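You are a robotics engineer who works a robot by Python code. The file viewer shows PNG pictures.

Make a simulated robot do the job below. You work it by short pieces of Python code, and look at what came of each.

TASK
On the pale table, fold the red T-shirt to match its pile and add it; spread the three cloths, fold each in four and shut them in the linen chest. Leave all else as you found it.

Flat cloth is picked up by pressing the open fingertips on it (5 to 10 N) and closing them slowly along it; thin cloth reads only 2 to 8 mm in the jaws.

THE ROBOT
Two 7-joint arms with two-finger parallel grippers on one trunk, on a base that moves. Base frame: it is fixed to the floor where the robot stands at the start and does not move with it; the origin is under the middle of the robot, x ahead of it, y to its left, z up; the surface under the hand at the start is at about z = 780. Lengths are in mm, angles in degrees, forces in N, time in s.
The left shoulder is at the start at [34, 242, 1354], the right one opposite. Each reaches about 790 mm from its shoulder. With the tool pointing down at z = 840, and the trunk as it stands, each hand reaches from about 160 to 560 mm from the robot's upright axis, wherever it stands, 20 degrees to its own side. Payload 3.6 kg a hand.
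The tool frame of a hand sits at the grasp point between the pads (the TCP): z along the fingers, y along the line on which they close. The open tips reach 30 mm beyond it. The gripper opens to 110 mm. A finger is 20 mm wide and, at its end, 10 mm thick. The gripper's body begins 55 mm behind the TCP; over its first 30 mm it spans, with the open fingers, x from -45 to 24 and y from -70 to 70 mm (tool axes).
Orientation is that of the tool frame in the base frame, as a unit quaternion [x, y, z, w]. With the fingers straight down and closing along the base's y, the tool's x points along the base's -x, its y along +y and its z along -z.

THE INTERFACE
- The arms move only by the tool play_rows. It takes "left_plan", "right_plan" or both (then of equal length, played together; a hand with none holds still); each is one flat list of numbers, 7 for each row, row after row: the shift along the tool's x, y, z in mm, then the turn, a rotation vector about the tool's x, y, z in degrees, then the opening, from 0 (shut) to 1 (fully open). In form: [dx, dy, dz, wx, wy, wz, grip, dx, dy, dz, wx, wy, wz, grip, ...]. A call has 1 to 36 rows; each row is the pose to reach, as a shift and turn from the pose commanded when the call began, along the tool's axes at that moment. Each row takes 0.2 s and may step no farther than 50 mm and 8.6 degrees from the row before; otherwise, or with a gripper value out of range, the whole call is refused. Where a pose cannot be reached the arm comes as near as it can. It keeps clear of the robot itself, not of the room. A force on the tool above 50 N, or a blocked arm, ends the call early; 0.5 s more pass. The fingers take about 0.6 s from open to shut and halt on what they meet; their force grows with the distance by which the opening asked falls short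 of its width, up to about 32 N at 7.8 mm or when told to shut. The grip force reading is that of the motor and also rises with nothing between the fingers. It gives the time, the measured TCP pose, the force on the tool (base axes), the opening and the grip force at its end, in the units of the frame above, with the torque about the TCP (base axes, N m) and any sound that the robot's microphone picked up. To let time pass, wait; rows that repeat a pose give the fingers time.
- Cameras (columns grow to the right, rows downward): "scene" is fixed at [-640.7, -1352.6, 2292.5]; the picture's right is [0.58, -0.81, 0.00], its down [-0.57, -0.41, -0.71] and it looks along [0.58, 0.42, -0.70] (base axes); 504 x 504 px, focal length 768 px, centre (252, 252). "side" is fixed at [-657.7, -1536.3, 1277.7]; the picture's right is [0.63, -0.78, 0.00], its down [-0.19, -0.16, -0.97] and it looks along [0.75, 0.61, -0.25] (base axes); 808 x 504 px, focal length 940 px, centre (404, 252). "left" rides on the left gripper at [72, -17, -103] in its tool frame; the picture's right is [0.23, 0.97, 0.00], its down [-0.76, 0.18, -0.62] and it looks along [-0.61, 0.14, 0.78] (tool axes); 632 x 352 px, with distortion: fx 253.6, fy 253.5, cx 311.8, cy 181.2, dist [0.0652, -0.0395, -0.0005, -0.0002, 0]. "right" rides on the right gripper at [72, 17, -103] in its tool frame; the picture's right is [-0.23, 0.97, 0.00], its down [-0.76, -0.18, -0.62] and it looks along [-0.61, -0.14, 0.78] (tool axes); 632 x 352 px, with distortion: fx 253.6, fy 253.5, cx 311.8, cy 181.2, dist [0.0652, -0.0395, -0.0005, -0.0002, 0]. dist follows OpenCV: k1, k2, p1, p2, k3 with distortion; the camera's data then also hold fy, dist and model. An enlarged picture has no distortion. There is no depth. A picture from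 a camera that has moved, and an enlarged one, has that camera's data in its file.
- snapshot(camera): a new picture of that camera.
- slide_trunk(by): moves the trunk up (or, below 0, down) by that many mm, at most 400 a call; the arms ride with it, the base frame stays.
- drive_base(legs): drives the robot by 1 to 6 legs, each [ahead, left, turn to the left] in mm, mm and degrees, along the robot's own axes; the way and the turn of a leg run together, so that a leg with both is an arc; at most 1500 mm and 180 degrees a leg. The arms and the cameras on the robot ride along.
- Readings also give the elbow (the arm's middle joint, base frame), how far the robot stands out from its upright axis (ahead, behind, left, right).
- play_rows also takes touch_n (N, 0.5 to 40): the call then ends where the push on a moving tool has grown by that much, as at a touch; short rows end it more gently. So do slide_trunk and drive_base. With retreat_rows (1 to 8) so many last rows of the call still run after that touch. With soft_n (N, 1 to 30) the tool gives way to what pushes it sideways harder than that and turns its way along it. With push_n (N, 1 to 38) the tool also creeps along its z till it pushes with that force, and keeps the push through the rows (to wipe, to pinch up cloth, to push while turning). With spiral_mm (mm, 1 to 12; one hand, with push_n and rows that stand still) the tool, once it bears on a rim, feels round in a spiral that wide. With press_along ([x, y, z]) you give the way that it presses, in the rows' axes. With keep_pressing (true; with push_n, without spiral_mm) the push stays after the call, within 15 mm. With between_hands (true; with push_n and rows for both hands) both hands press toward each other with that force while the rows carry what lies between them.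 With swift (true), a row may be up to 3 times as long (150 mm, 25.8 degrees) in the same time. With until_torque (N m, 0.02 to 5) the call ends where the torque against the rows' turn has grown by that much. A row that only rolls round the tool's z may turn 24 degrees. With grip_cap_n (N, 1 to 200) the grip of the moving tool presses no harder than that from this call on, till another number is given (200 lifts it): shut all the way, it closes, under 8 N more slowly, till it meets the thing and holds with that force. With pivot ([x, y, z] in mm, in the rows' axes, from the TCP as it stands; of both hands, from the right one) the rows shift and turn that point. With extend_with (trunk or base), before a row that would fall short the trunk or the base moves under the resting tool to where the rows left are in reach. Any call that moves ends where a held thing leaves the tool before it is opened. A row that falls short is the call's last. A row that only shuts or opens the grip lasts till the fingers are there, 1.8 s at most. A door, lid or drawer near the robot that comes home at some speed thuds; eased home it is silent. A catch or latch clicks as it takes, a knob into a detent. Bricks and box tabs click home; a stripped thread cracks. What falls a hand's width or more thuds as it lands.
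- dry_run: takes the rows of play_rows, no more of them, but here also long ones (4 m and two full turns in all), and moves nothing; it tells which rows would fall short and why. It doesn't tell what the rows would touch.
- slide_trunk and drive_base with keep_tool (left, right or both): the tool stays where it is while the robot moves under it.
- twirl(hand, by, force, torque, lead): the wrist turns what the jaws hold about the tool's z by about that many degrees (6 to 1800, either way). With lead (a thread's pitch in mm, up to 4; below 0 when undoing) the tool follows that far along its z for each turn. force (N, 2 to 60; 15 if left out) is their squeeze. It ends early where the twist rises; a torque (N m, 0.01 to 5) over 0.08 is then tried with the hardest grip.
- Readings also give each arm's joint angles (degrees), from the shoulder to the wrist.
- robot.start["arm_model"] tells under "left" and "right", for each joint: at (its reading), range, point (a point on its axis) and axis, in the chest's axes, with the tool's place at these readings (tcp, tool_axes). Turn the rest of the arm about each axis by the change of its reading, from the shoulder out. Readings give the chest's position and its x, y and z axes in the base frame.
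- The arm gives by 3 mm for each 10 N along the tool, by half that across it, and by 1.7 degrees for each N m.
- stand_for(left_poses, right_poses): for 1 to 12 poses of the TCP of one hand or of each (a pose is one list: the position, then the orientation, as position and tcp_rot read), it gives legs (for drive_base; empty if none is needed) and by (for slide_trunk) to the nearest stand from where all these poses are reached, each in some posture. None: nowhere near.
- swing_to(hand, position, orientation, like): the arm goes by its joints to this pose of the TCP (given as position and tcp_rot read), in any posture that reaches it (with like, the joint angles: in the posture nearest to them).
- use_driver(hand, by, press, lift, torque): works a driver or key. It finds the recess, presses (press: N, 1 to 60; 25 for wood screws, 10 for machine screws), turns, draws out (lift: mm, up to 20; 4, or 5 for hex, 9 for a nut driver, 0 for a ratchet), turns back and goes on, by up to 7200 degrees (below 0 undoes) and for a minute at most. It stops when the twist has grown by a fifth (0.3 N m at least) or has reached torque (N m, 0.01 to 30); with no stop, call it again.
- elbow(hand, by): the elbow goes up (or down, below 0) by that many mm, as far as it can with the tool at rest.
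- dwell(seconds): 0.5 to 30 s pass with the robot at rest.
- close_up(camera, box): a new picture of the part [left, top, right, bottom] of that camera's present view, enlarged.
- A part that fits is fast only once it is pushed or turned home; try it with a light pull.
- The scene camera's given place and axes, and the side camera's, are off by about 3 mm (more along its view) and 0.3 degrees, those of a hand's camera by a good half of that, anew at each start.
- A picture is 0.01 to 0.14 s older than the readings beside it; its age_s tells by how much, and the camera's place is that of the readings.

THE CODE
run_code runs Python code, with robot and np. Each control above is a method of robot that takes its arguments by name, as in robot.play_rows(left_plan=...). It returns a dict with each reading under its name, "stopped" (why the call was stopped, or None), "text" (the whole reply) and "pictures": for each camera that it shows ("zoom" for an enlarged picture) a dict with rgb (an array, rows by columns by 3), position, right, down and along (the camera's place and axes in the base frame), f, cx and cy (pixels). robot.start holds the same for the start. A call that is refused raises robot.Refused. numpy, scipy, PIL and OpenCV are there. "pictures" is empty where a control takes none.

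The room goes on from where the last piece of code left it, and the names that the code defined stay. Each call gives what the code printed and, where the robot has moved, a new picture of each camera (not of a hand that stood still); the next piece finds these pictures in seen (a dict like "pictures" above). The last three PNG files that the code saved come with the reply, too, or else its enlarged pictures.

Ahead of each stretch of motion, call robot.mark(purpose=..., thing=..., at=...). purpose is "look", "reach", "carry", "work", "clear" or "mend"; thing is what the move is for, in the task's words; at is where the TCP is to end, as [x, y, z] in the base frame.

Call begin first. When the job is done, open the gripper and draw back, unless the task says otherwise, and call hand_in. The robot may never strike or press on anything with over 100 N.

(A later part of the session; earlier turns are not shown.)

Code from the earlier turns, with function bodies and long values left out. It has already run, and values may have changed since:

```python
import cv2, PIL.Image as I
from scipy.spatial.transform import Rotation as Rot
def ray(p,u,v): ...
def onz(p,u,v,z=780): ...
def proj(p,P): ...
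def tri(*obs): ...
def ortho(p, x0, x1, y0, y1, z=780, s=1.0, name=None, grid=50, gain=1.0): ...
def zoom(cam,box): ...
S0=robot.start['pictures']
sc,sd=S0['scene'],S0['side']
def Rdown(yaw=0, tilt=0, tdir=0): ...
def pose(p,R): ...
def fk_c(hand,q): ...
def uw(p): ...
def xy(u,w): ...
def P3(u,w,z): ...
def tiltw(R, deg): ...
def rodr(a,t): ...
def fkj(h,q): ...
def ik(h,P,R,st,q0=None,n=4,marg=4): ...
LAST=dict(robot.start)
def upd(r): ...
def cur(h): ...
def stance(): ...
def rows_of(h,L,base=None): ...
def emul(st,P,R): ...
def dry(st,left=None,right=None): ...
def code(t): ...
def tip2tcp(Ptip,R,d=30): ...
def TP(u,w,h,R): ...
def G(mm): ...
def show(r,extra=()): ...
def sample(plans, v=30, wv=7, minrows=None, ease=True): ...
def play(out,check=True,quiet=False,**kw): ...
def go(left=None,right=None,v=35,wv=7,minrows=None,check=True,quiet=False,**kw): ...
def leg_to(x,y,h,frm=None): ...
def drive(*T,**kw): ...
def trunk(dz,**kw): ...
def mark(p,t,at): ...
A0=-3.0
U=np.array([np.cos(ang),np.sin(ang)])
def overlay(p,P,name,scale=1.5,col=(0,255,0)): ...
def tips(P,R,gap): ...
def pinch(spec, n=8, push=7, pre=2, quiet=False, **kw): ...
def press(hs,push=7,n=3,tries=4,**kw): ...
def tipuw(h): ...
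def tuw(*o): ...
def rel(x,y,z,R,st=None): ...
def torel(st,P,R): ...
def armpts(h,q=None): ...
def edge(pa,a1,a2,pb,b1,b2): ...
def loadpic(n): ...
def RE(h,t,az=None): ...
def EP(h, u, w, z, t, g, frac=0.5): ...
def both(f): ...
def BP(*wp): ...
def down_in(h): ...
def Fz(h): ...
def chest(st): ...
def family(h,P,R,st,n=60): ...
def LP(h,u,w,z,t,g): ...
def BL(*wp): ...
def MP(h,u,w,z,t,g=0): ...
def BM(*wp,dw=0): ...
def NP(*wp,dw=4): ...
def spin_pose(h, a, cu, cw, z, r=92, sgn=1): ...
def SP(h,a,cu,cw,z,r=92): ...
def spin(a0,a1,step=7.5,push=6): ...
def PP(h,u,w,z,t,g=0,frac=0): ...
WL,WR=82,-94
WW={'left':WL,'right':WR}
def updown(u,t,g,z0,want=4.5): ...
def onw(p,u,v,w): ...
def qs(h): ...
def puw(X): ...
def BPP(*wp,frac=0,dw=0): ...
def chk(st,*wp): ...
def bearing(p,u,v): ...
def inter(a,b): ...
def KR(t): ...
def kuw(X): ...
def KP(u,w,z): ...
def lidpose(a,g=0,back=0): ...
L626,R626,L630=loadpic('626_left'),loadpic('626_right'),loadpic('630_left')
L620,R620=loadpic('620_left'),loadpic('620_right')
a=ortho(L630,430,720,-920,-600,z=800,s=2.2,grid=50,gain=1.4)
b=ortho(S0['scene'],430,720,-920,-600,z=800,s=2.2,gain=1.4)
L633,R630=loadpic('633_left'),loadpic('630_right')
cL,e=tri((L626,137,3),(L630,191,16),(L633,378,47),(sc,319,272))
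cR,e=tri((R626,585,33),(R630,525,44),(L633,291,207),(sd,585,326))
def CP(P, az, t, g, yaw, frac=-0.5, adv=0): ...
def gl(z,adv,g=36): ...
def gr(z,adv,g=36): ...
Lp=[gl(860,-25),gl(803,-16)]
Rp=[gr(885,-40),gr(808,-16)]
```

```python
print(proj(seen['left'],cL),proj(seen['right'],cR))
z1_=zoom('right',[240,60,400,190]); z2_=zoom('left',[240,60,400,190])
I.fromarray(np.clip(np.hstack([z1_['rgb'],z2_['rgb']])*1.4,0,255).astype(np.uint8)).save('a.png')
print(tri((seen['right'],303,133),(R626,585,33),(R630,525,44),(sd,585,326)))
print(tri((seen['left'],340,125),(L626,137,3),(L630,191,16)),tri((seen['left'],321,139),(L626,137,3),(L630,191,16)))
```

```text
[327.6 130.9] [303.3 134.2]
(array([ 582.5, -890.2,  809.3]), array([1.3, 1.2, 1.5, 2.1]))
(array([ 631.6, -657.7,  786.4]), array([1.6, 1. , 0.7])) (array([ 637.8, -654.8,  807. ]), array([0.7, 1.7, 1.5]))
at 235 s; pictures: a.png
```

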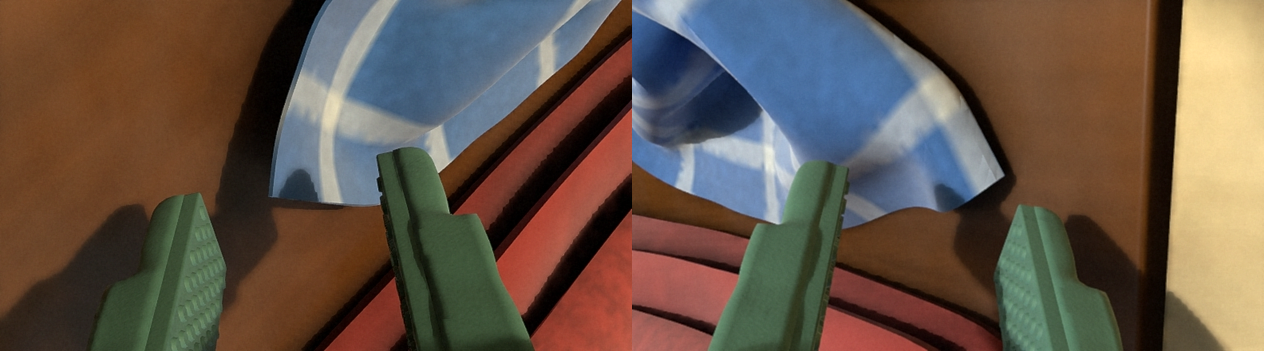

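```python
cR=np.array([582.5,-890.2,809.]); cL=np.array([631.6,-657.7,786])
def VP(c,az,yaw,z,g,inset=9):
    # vertical pinch at corner c, inward azimuth az; the outer finger's inner face is inset from the tip
    a=np.array([np.cos(np.radians(az)),np.sin(np.radians(az))]); p=np.array(c[:2])+a*(inset+g/2)
    return (np.r_[p,z+30],Rdown(yaw),G(g))
def side_of(R,az):  # +1 if the tool's +y finger is the inner one
    return 1 if R.apply([0,1,0])[:2]@np.array([np.cos(np.radians(az)),np.sin(np.radians(az))])>0 else -1
Lp=[VP(cL,-114,-24,822,30),VP(cL,-114,-24,812,30),VP(cL,-114,-24,797,30),VP(cL,-114,-24,787,30)]
Rp=[gr(794,-12),gr(795,16),gr(802,20,12),gr(805,20,0)]
go(left=Lp,right=Rp,v=12,wv=8,minrows=[1,1,2,2])
press(['left'],n=3)
r=pinch({'left':side_of(cur('left')[1],-114)},n=5,pre=0)
```

```text
t=237.9 stopped=None
  left p=[622.3, -678.6, 816.8] F=[-0.1, -0.1, -0.4] gap=30.3 gf=0.1
  right p=[582.8, -888.1, 829.4] F=[-1.4, -0.9, 0.0] gap=1.9 gf=31.4
  left joints allow a turn about the tool's z of: [220.0, -160.0] | right joints allow a turn about the tool's z of: [70.0, -360.0]
press [('left', 813.8, [-0.9, 0.1, 7.4])] 238.7
t=240.2 stopped=None
  left p=[617.8, -690.7, 813.6] F=[0.3, 2.0, 8.8] gap=2.2 gf=32.1
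  right p=[582.7, -888.4, 828.9] F=[-1.0, -1.2, 0.1] gap=1.9 gf=32.1
  left joints allow a turn about the tool's z of: [220.0, -160.0]
at 240 s; pictures: scene, right, left, side
```

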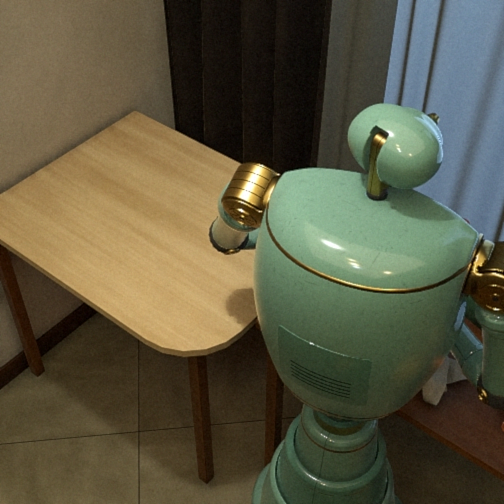

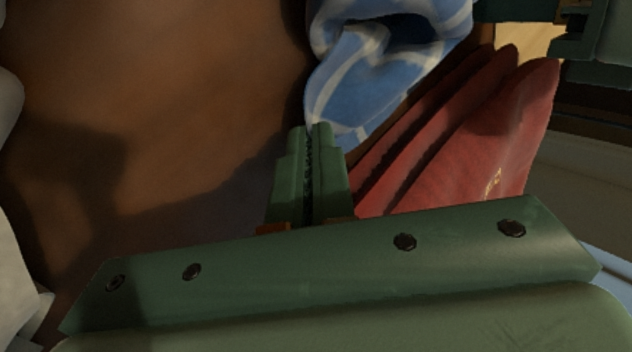

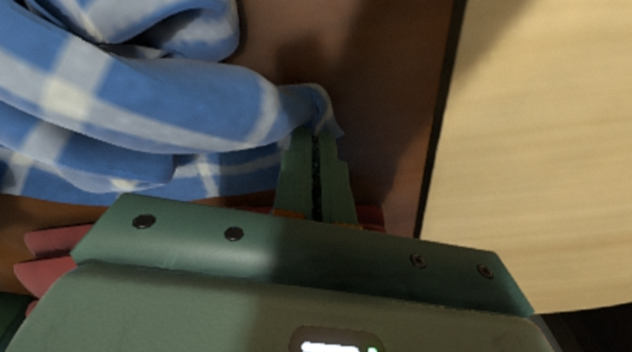

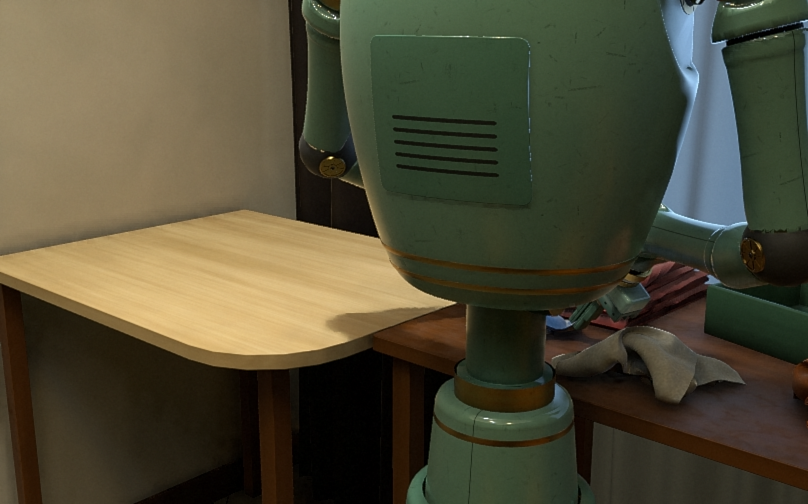

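```python
def HP(h,x,y,z,t=0,inw=0,g=0):
    # hanging pose in the robot's frame: tips at (x,y,z), jaws closing along the heading, tips leaning forward t and inward inw
    s=1 if h=='left' else -1
    R=Rot.from_euler('x',-s*inw,degrees=True)*Rdown(-90*s,t,0)
    P,R=rel(x,y,z,R); return (P-R.apply([0,0,30]),R,G(g))
print(HP('left',370,100,900,0,20)[1].apply([0,0,1]))
def tiprel(h):
    p,R=cur(h); return torel(stance(),p+R.apply([0,0,30]),R)[0]
print(tiprel('left'),tiprel('right'))
mark('carry','blue cloth',[480,-140,1050])
go(left=[(cur('left')[0]+[-5,0,40],cur('left')[1]),HP('left',380,175,975,4,8)],right=[(cur('right')[0]+[0,0,30],cur('right')[1]),HP('right',380,-30,975,4,8)],v=[20,25],wv=7.5)
trunk(150)
zz=zoom('side',[480,60,780,360])
```

```text
[ 0.1 -0.3 -0.9]
[376.7 192.1 783.6] [318.7  18.9 805.3]
t=244.7 stopped=None
  left p=[620.5, -702.3, 1001.1] F=[0.0, -1.4, 0.1] gap=2.2 gf=32.3
  right p=[655.1, -912.9, 1004.3] F=[-0.6, 1.4, 0.1] gap=1.9 gf=31.7
  left joints allow a turn about the tool's z of: [180.0, -160.0] | right joints allow a turn about the tool's z of: [140.0, -190.0]
trunk (276.2, -939.7, 9.1, 149.29999999999995) None
at 247 s; pictures: scene, right, left, side, 673_zoom.png
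```

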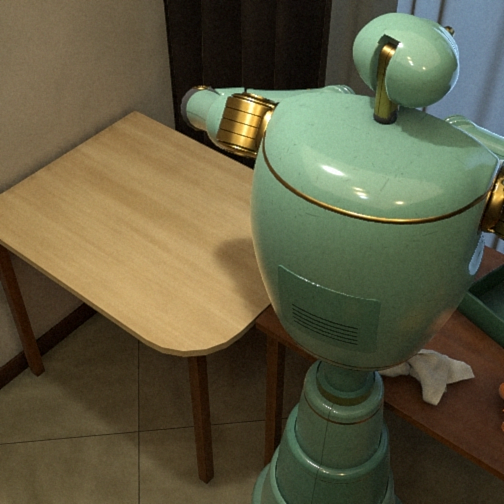

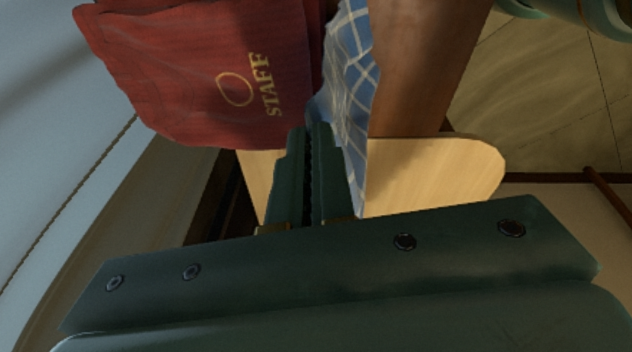

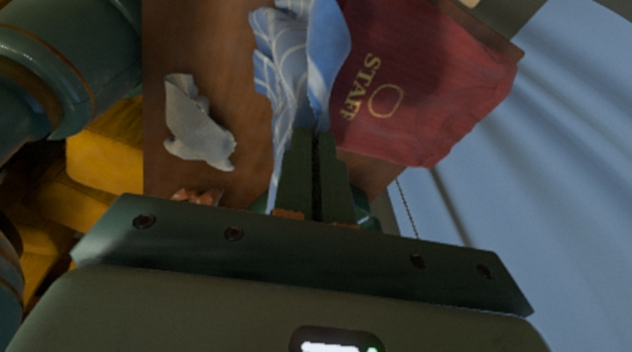

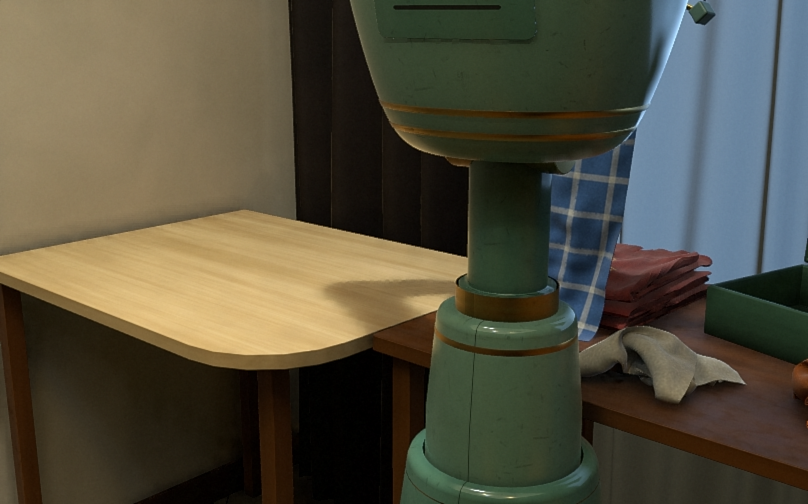

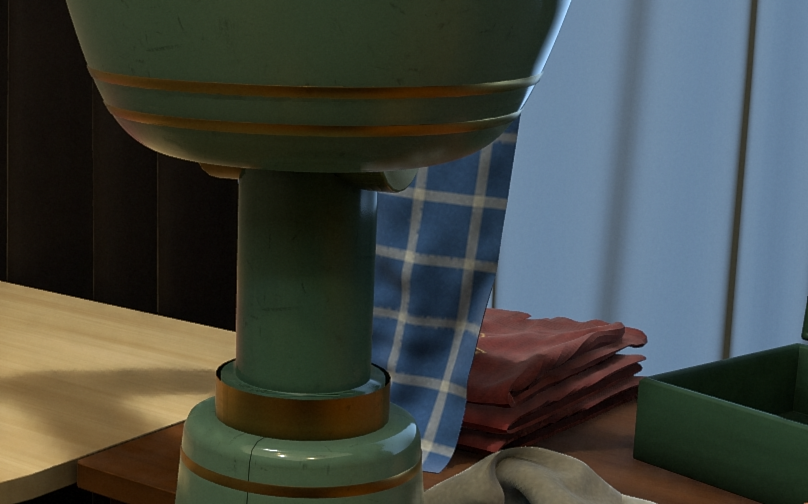

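```python
go(left=[HP('left',420,108,1195,14,8)],right=[HP('right',420,-108,1195,14,8)],v=22)
drive((70,-930,6),(-110,-700,-3),(-90,-190,-3))
zz=zoom('side',[0,0,400,360])
```

```text
t=249.8 stopped=None
  left p=[665.6, -765.4, 1224.3] F=[0.4, -3.8, 0.1] gap=2.2 gf=32.0
  right p=[701.9, -984.5, 1224.9] F=[-1.1, 3.1, -0.1] gap=1.9 gf=32.3
  left joints allow a turn about the tool's z of: [180.0, -150.0] | right joints allow a turn about the tool's z of: [150.0, -180.0]
base [-90.9, -185.3, -3.4] stopped None [460.0, 310.0, 470.0, 470.0]
at 257 s; pictures: scene, right, left, side, 678_zoom.png
```

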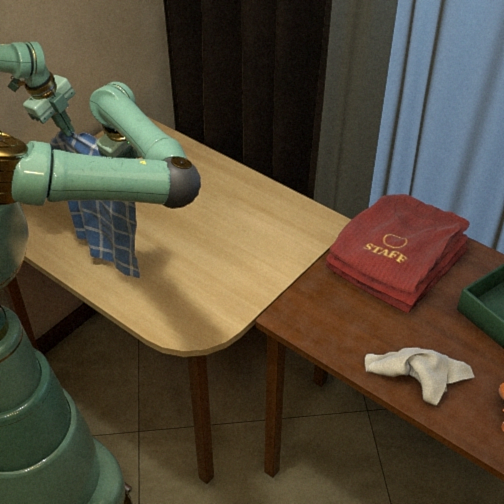

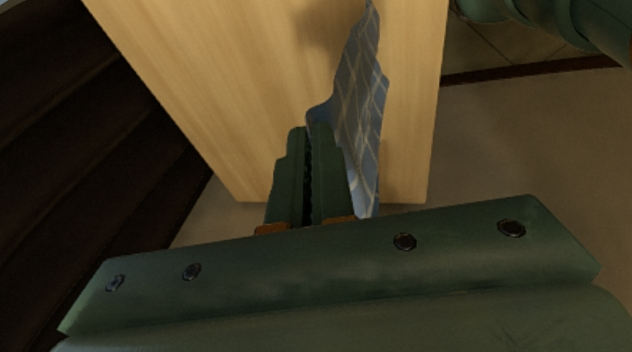

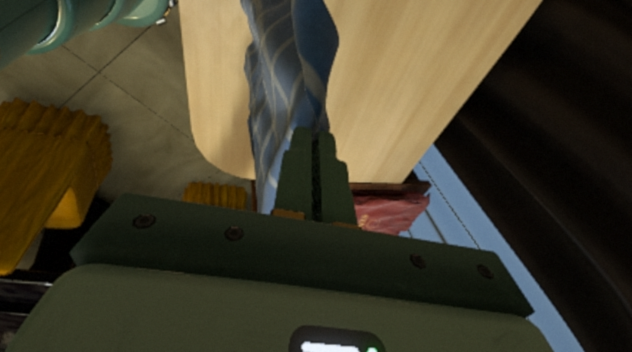

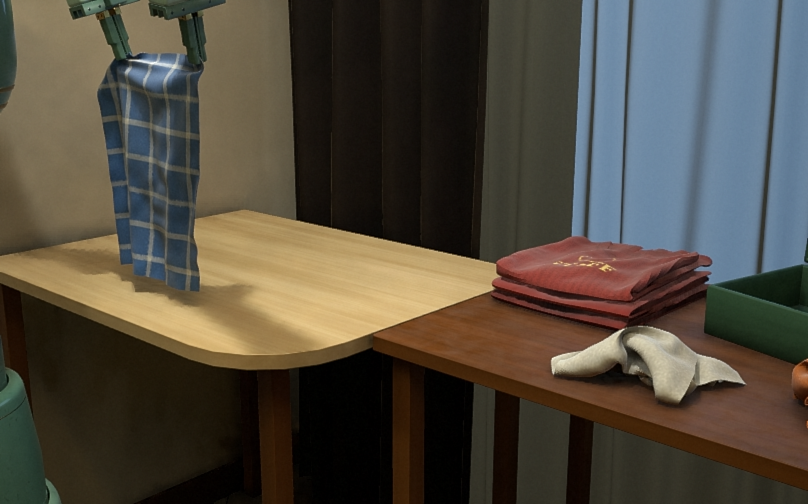

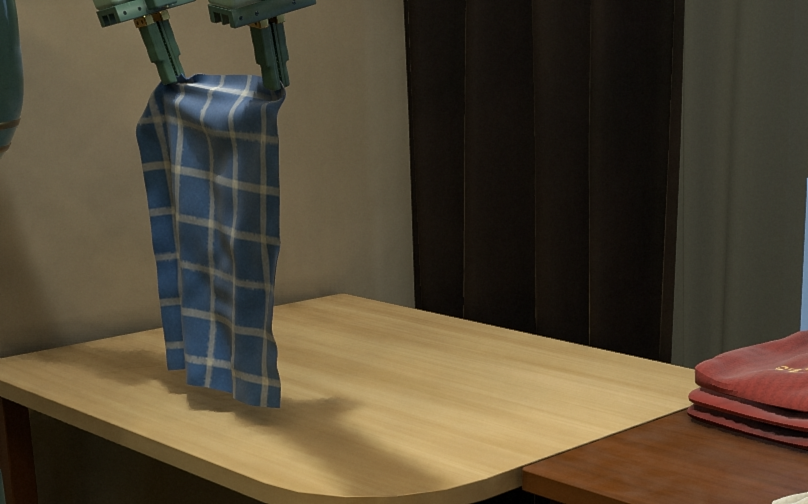

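```python
zs=zoom('scene',[40,110,190,290])
print('bottom R',tuw((zz,280,406),(seen['scene'],139,276)))
drive((-245,-175,-3))
def tipw(h): return tipuw(h)
def TW(h,u,w,z,t=0,inw=0,g=0,yaw=0):
    s=1 if h=='left' else -1
    R=Rot.from_euler('z',A0,degrees=True)*Rot.from_euler('x',-s*inw,degrees=True)*Rdown(-90*s+s*yaw,t,0)
    return (np.r_[xy(u,w),z]-R.apply([0,0,30]),R,G(g))
WC=-50; HW=106.5
mark('work','blue cloth, spread',TW('left',365,WC+HW,792)[0])
def BT(*wp,**k): return dict(left=[TW('left',a[0],WC+HW,*a[1:],**k) for a in wp],right=[TW('right',a[0],WC-HW,*a[1:],**k) for a in wp])
print(tipuw('left'),tipuw('right'))
go(**BT((-35,1100,6,6)),v=30)
trunk(-105)
go(**BT((10,830,0,4),(75,812,0,4)),v=24)
zz=zoom('side',[0,150,400,504])
```

```text
bottom R (array([ 130.6, -144.5,  811.6]), array([1.5, 1.5]))
base [-243.4, -177.0, -3.1] stopped None [460.0, 300.0, 470.0, 470.0]
[-33.2  37.  412.5] [ -31.4 -175.7  412.7]
t=263.1 stopped=None
  left p=[176.3, -66.3, 1130.5] F=[-0.1, -2.2, -0.4] gap=2.2 gf=32.4
  right p=[164.9, -284.6, 1130.2] F=[-0.2, 1.9, 0.4] gap=1.9 gf=31.6
  left joints allow a turn about the tool's z of: [170.0, -170.0] | right joints allow a turn about the tool's z of: [160.0, -180.0]
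trunk (-243.2, -177.0, -3.1, -104.5) None
t=268.5 stopped=None
  left p=[289.1, -72.9, 841.7] F=[-0.5, -2.0, -0.3] gap=2.2 gf=32.0
  right p=[277.8, -289.0, 841.1] F=[-0.5, 2.0, 0.1] gap=1.9 gf=31.7
  left joints allow a turn about the tool's z of: [150.0, -190.0] | right joints allow a turn about the tool's z of: [190.0, -150.0]
at 269 s; pictures: scene, right, left, side, 680_zoom.png, 687_zoom.png
```

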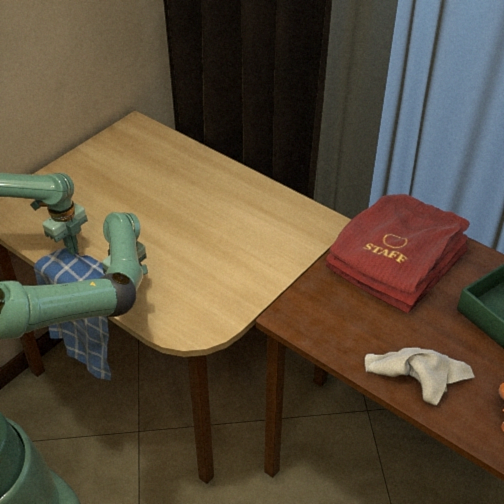

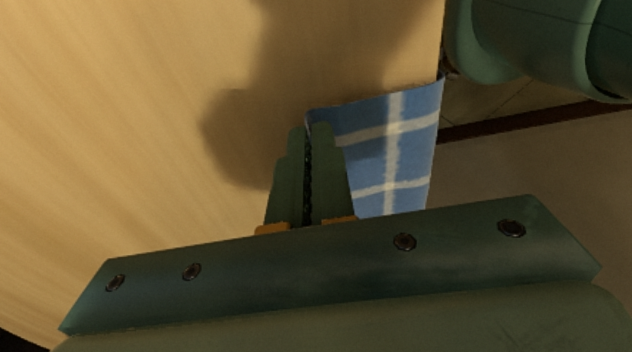

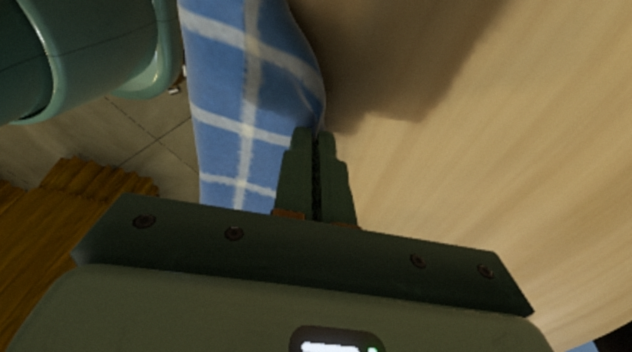

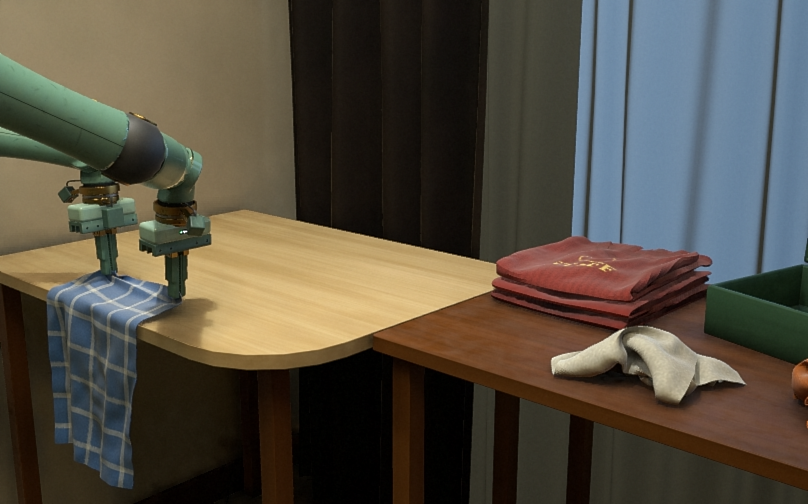

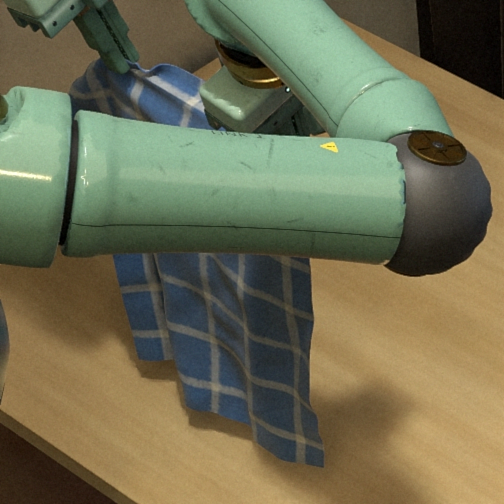

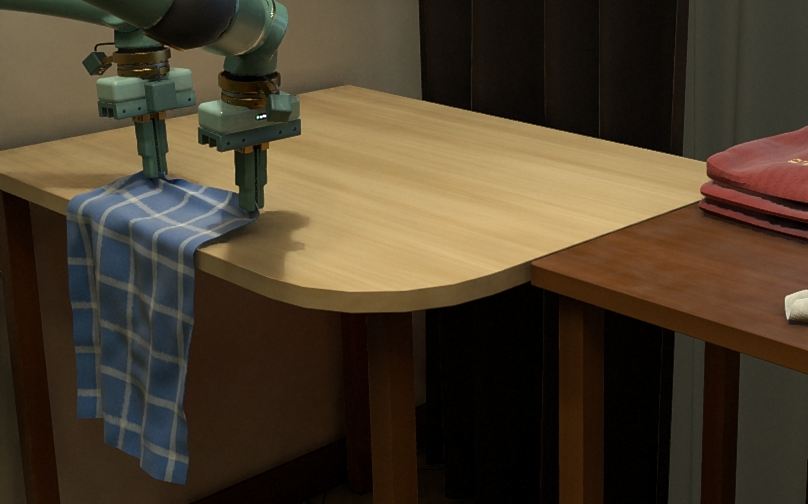

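```python
def ride(du,dw=0,**k):
    b=xy(*(uw(np.array(stance()[:2]))+[du,dw])); return drive((b[0],b[1],stance()[2]),**k)
ride(268)
print(tipuw('left'),tipuw('right'))
zz=zoom('side',[0,170,400,420])
```

```text
base [22.3, -187.0, -3.1] stopped None [580.0, 290.0, 400.0, 370.0]
[341.6  58.6  27.8] [ 342.  -153.9   28.1]
at 275 s; pictures: scene, right, left, side, 690_zoom.png
```

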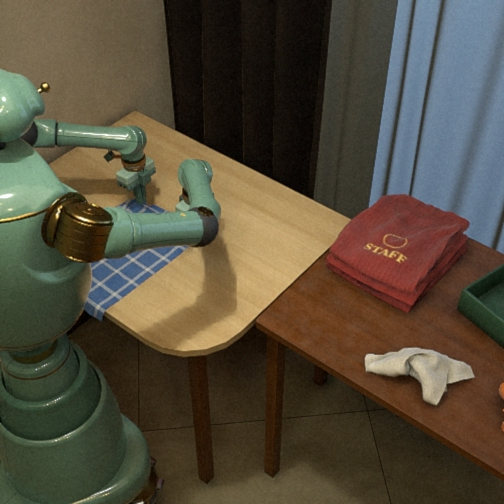

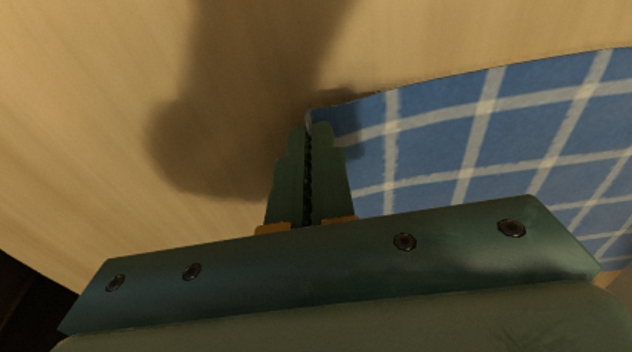

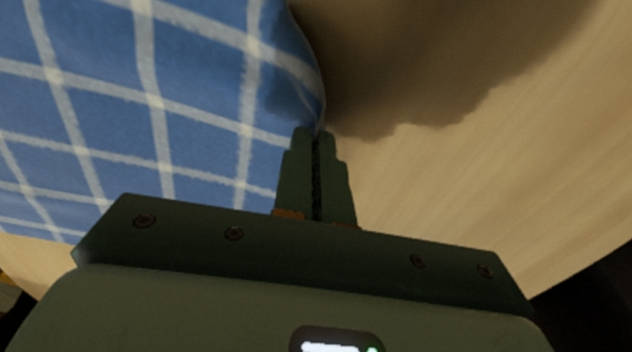

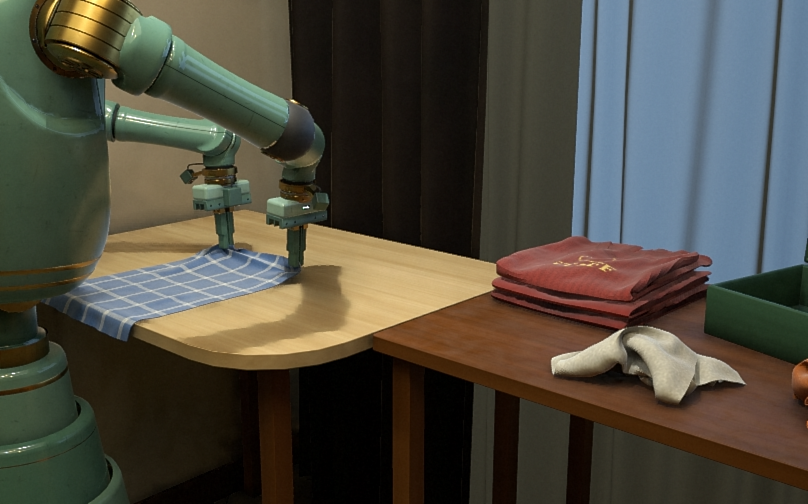

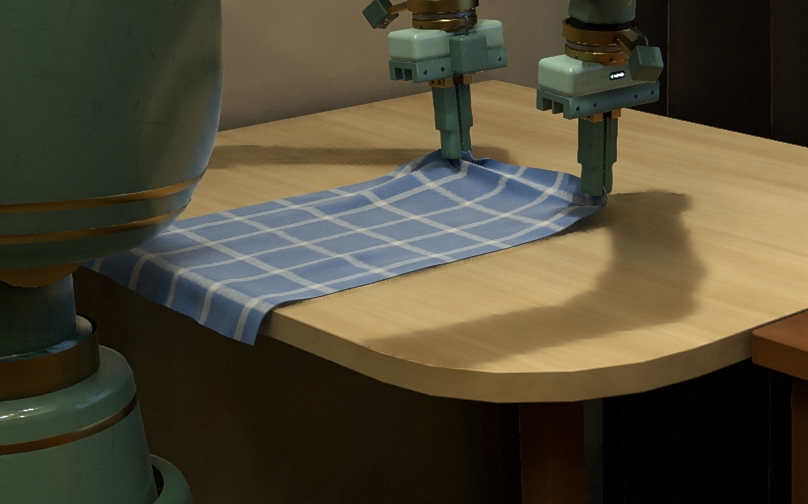

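```python
WC=-48; HW=106
go(**BT((372,797,2,2),(381,787,4,0),(389,788,8,0,18),(412,789,16,0,18),(400,850,16,0,40)),v=[16,12,12,14,26],minrows=[1,1,2,1,1])
mark('clear','blue cloth',TW('left',400,WC+HW,900)[0])
trunk(-50)
ride(-268)
zs=zoom('scene',[20,170,240,340]); ortho(zs,150,700,-420,50,z=783,s=1.4,name='a.png',gain=1.2)
```

```text
t=278.5 stopped=None
  left p=[605.4, -90.2, 879.2] F=[0.2, -0.3, 0.0] gap=40.3 gf=0.1
  right p=[593.8, -302.3, 879.7] F=[0.2, -0.6, -0.3] gap=40.3 gf=0.0
  left joints allow a turn about the tool's z of: [160.0, -190.0] | right joints allow a turn about the tool's z of: [180.0, -160.0]
trunk (22.1, -187.0, -3.1, -50.200000000000045) None
base [-246.2, -168.3, -3.1] stopped None [620.0, 300.0, 380.0, 350.0]
at 282 s; pictures: scene, right, left, side, a.png
```

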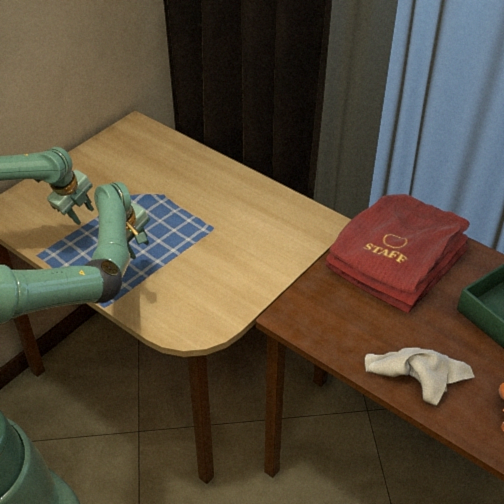

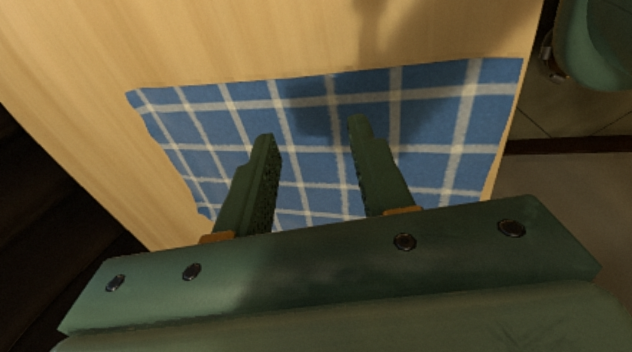

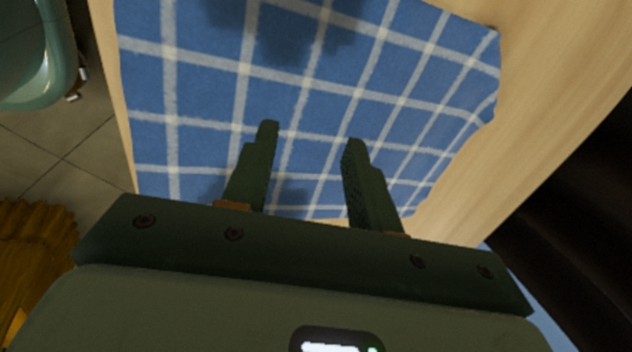

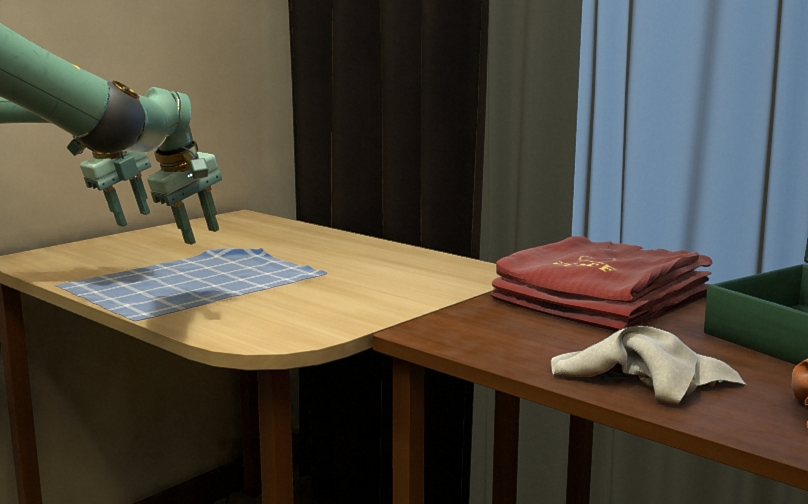

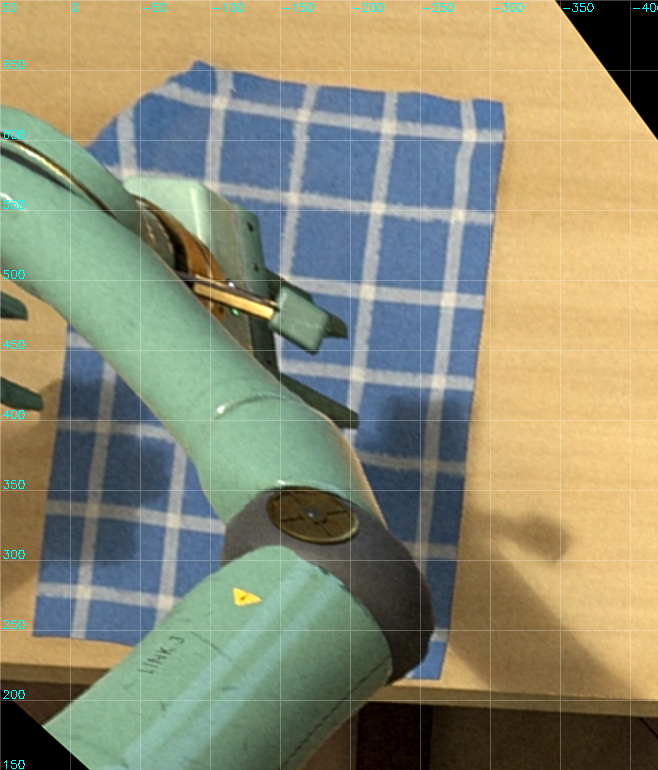

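```python
Rr,Ll=seen['right'],seen['left']
nr=uw(onz(Rr,523,58,782)); print('near R',nr,'far R',uw(onz(Rr,125,93,782)),'near hem',uw(onz(Ll,114,5,782)),uw(onz(Ll,138,192,782)),'left side',uw(onz(Ll,430,3,782)),uw(onz(Ll,498,30,782)))
print('edge',uw(onz(Rr,540,10,781)),uw(onz(Ll,92,10,781)))
print('scene NL',uw([245,27]),'NR',uw([215,-264]))
def edge_pre(wl,wr,g=70,u=25,z=835):
    global WL,WR,WW
    WL,WR=wl,wr; WW={'left':WL,'right':WR}
    go(left=[EP('left',u+20,WL,z+45,35,g),EP('left',u,WL,z,50,g)],right=[EP('right',u+20,WR,z+45,35,g),EP('right',u,WR,z,50,g)],v=[36,22],wv=7.5,quiet=True)
mark('reach','blue cloth, near corners',EP('left',45,130,785,50,70)[0])
edge_pre(130,-120)
print(LAST['left_elbow'],LAST['right_elbow'])
```

```text
near R [  -1.6 -142.1] far R [ 419.1 -166.5] near hem [15.7 82.3] [  2.6 -94.3] left side [265.9 134.5] [361.2 129.7]
edge [  -5.4 -173.4] [ 1.4 76.5]
scene NL [ 24.9 156.2] NR [  10.1 -136. ]
[-82.1, 238.9, 1066.2] [-50.0, -496.9, 1050.2]
at 284 s; pictures: scene, right, left, side
```

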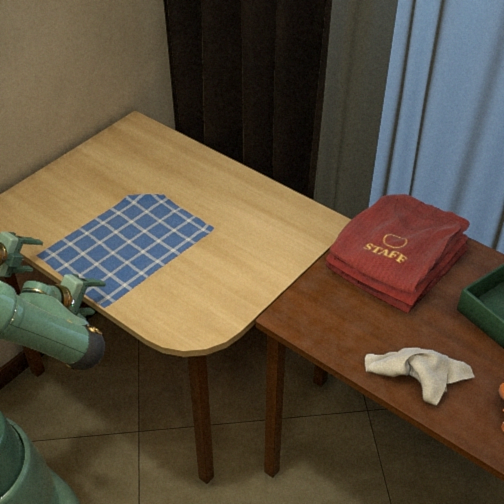

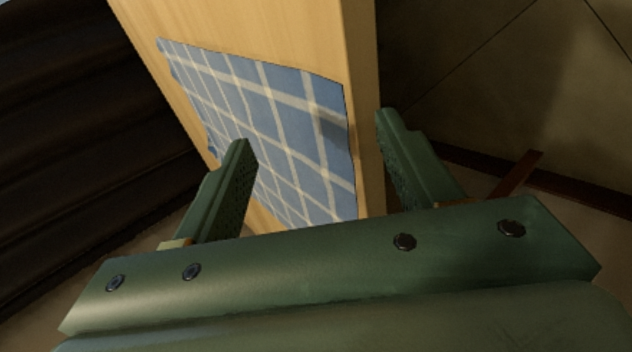

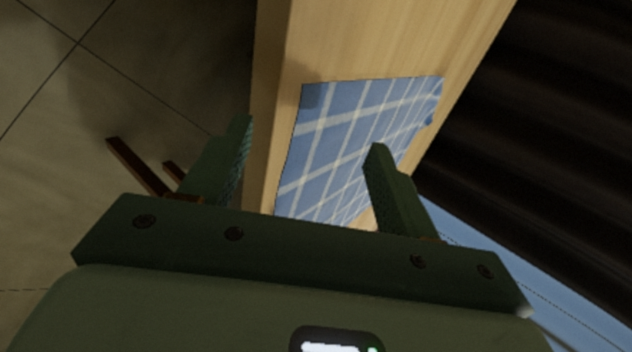

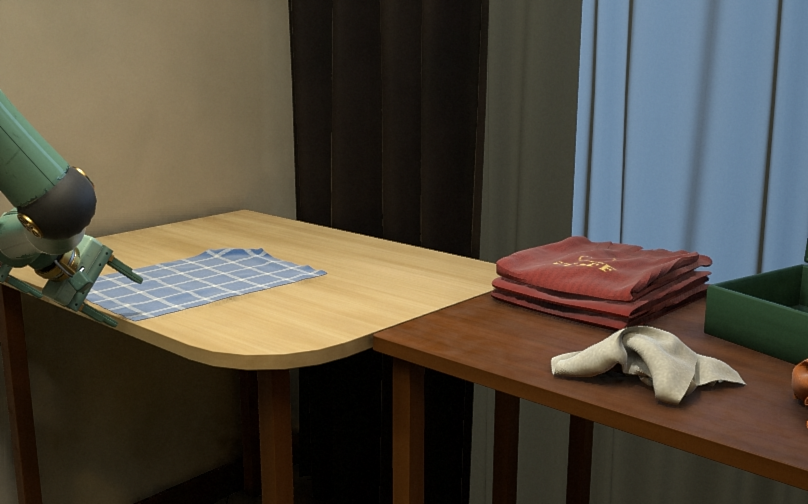

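```python
cl=uw(onz(seen['left'],302,84,782)); cr=uw(onz(seen['right'],343,83,782)); el=uw(onz(seen['left'],290,30,781))[0]; er=uw(onz(seen['right'],342,30,781))[0]
print(cl,cr,el,er)
AZ={'left':0,'right':0}
def EQ(h,u,w,z,t,g,frac=0.5):
    az=A0+AZ[h]; R=RE(h,t,az); a=np.array([np.cos(np.radians(az)),np.sin(np.radians(az))]); n=np.r_[a*np.cos(np.radians(t)),np.sin(np.radians(t))]
    return (np.r_[xy(u,w),z]-R.apply([0,0,30])-n*g*frac,R,G(g))
def touch_down(hs,first,want=3.0,step=1.3):
    F0={h:Fz(h) for h in hs}; dz={h:first for h in hs}
    for it in range(8):
        r=go(**{h:[(cur(h)[0]+[0,0,dz[h]],cur(h)[1])] for h in hs},v=6,quiet=True,check=False)
        f={h:Fz(h)-F0[h] for h in hs}
        if min(f.values())>want*0.6: break
        for h in hs: dz[h]=0 if f[h]>want*0.6 else (-step if f[h]<0.7 else -0.6*step)
    print('touch',it,{h:round(f[h],1) for h in hs},[r[h+'_position'][2] for h in hs])
def edge_grab(hem,edg,ws,over=22,thick=1.0,g=66,thing='cloth',ztop=790):
    hs=list(ws); pu={h:hem[h]+over+7 for h in hs}
    go(**{h:[EQ(h,min(pu[h],edg[h]+30),ws[h],max(ztop+8,798),50,g),EQ(h,pu[h],ws[h],ztop-2,50,g)] for h in hs},v=16,minrows=[1.5,1],quiet=True)
    touch_down(hs,781.0+thick-(ztop-2))
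    mark('work',thing+', draw over the edge',cur(hs[0])[0])
    go(**{h:[(cur(h)[0]-np.r_[U,0]*(pu[h]-edg[h]-7),cur(h)[1])] for h in hs},v=11,quiet=True)
    mark('reach',thing,EQ(hs[0],edg[hs[0]]-5,ws[hs[0]],783,55,0)[0])
    e=thick+5
    return go(**{h:[EQ(h,edg[h]+a,ws[h],z,t,gg,-0.5) for a,z,t,gg in((-20,742,53,58+thick),(-6,750,55,46+thick*1.3),(-5,768,55,24+thick*1.3),(-5,780,55,9+thick),(-5,784,55,0),(-5,784,55,0))] for h in hs},v=14,minrows=[1,1,1.5,1.5,1,2])
WL,WR=cl[1]-17,cr[1]+17; WW={'left':WL,'right':WR}
edge_grab({'left':cl[0]-1,'right':cr[0]+1},{'left':el,'right':er},WW,thing='blue cloth')
```

```text
[ 17.3 150.1] [  -2.2 -142.7] 0.13675356209857 -5.702627093153371
touch 2 {'left': 2.3, 'right': 3.3} [776.2, 775.6]
t=290.6 stopped=None
  left p=[190.2, 6.8, 800.7] F=[0.7, -1.7, 1.0] gap=1.9 gf=31.3
  right p=[169.5, -251.5, 799.9] F=[-0.5, -2.0, -0.6] gap=1.9 gf=32.2
  left joints allow a turn about the tool's z of: [250.0, -210.0] | right joints allow a turn about the tool's z of: [190.0, -250.0]
at 291 s; pictures: scene, right, left, side
```

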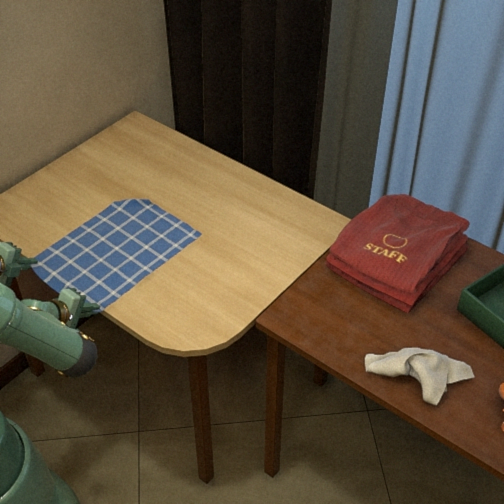

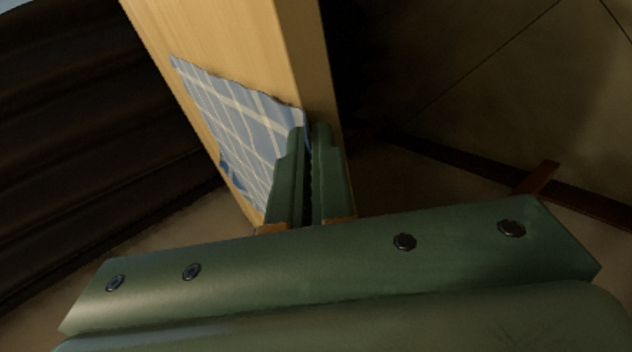

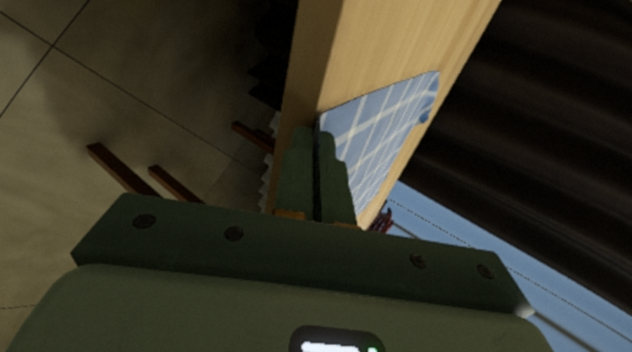

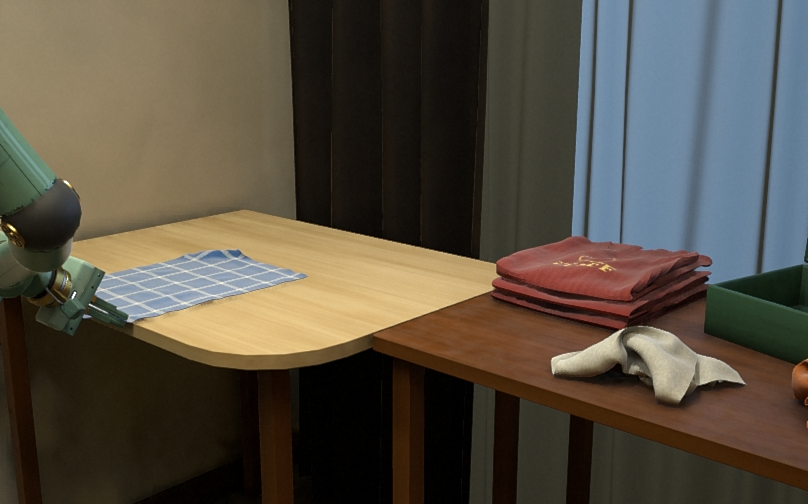

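```python
HW=(WL-WR)/2-0.5; WC=(WL+WR)/2
mark('work','blue cloth, first fold',TW('left',270,-50+HW,790)[0])
a=BT((0,815,45)); WC=-45; b=BT((25,930,6))
go(left=a['left']+b['left'],right=a['right']+b['right'],v=26,wv=7.5)
trunk(245)
zz=zoom('side',[0,0,400,360]); print(LAST['left_elbow'],tipuw('left'))
```

```text
t=292.8 stopped=None
  left p=[237.3, -44.7, 960.4] F=[-0.1, 0.2, -0.2] gap=1.9 gf=32.6
  right p=[225.3, -302.0, 959.6] F=[-0.1, -0.1, -0.2] gap=1.9 gf=32.2
  left joints allow a turn about the tool's z of: [170.0, -170.0] | right joints allow a turn about the tool's z of: [160.0, -170.0]
trunk (-245.9, -168.3, -3.1, 246.0) None
[40.9, 186.1, 1461.0] [ 24.7  83.6 442.1]
at 297 s; pictures: scene, right, left, side, 714_zoom.png
```

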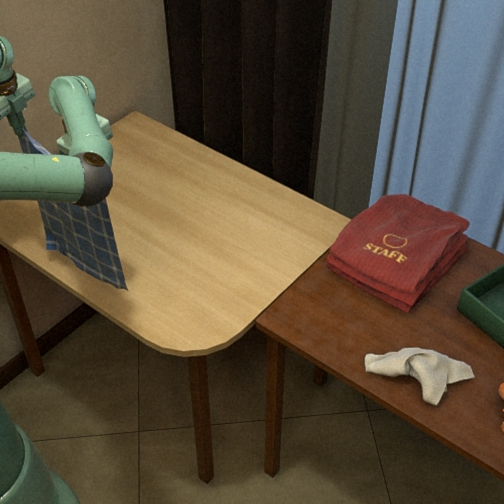

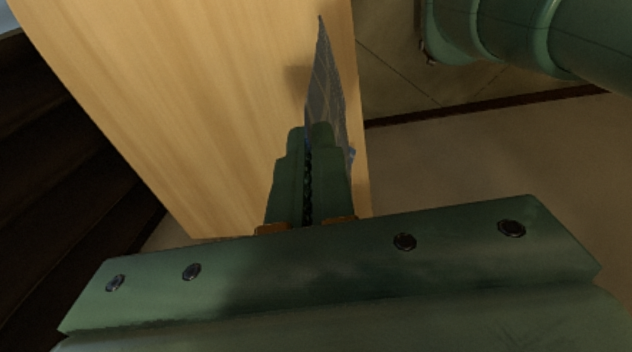

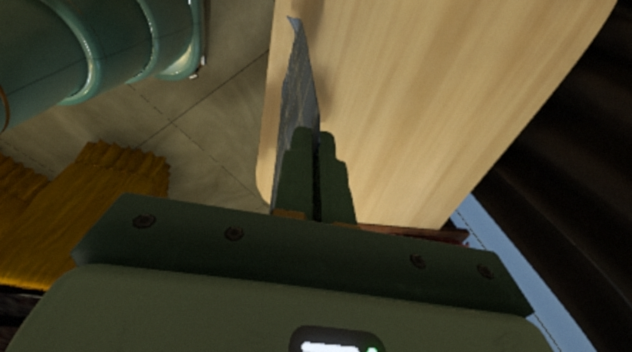

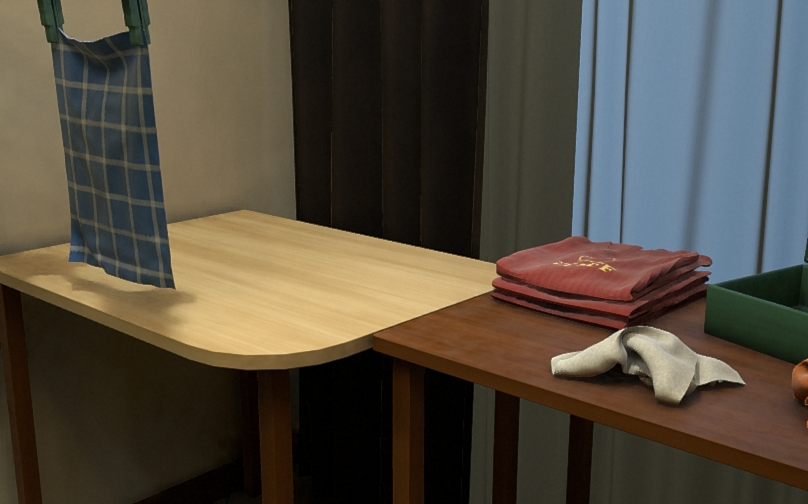

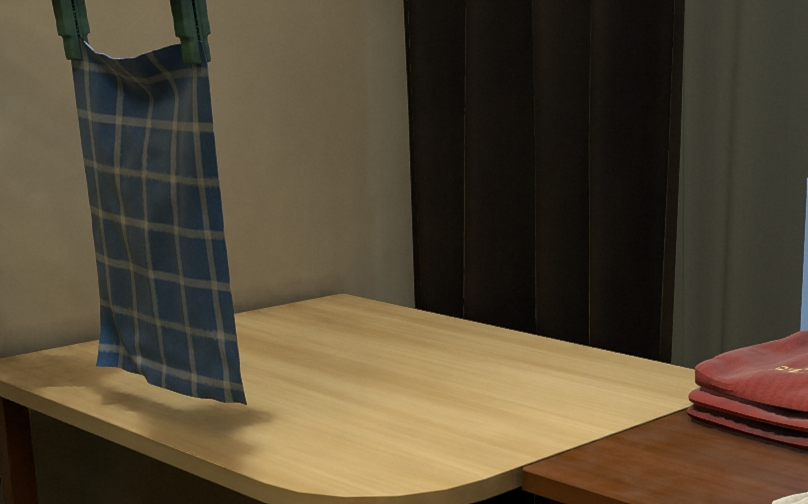

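```python
print('bottom R',tuw((zz,246,404),(seen['scene'],127,289)))
HW+=1.5
go(**BT((-30,1215,4)),v=20,quiet=True)
trunk(-5)
ride(250)
go(**BT((290,965,4),(355,962,8)),v=22)
zz=zoom('side',[0,130,400,380])
```

```text
bottom R (array([  64.3, -170.1,  833.9]), array([1.3, 1.3]))
trunk (-245.8, -168.3, -3.1, -5.5) None
base [3.6, -187.6, -2.8] stopped None [470.0, 300.0, 470.0, 430.0]
t=309.6 stopped=None
  left p=[565.9, -60.3, 991.9] F=[-0.1, 0.0, -0.5] gap=1.9 gf=32.1
  right p=[552.2, -320.9, 992.2] F=[-0.2, -0.1, 0.1] gap=1.9 gf=32.0
  left joints allow a turn about the tool's z of: [150.0, -190.0] | right joints allow a turn about the tool's z of: [180.0, -150.0]
at 310 s; pictures: scene, right, left, side, 722_zoom.png
```

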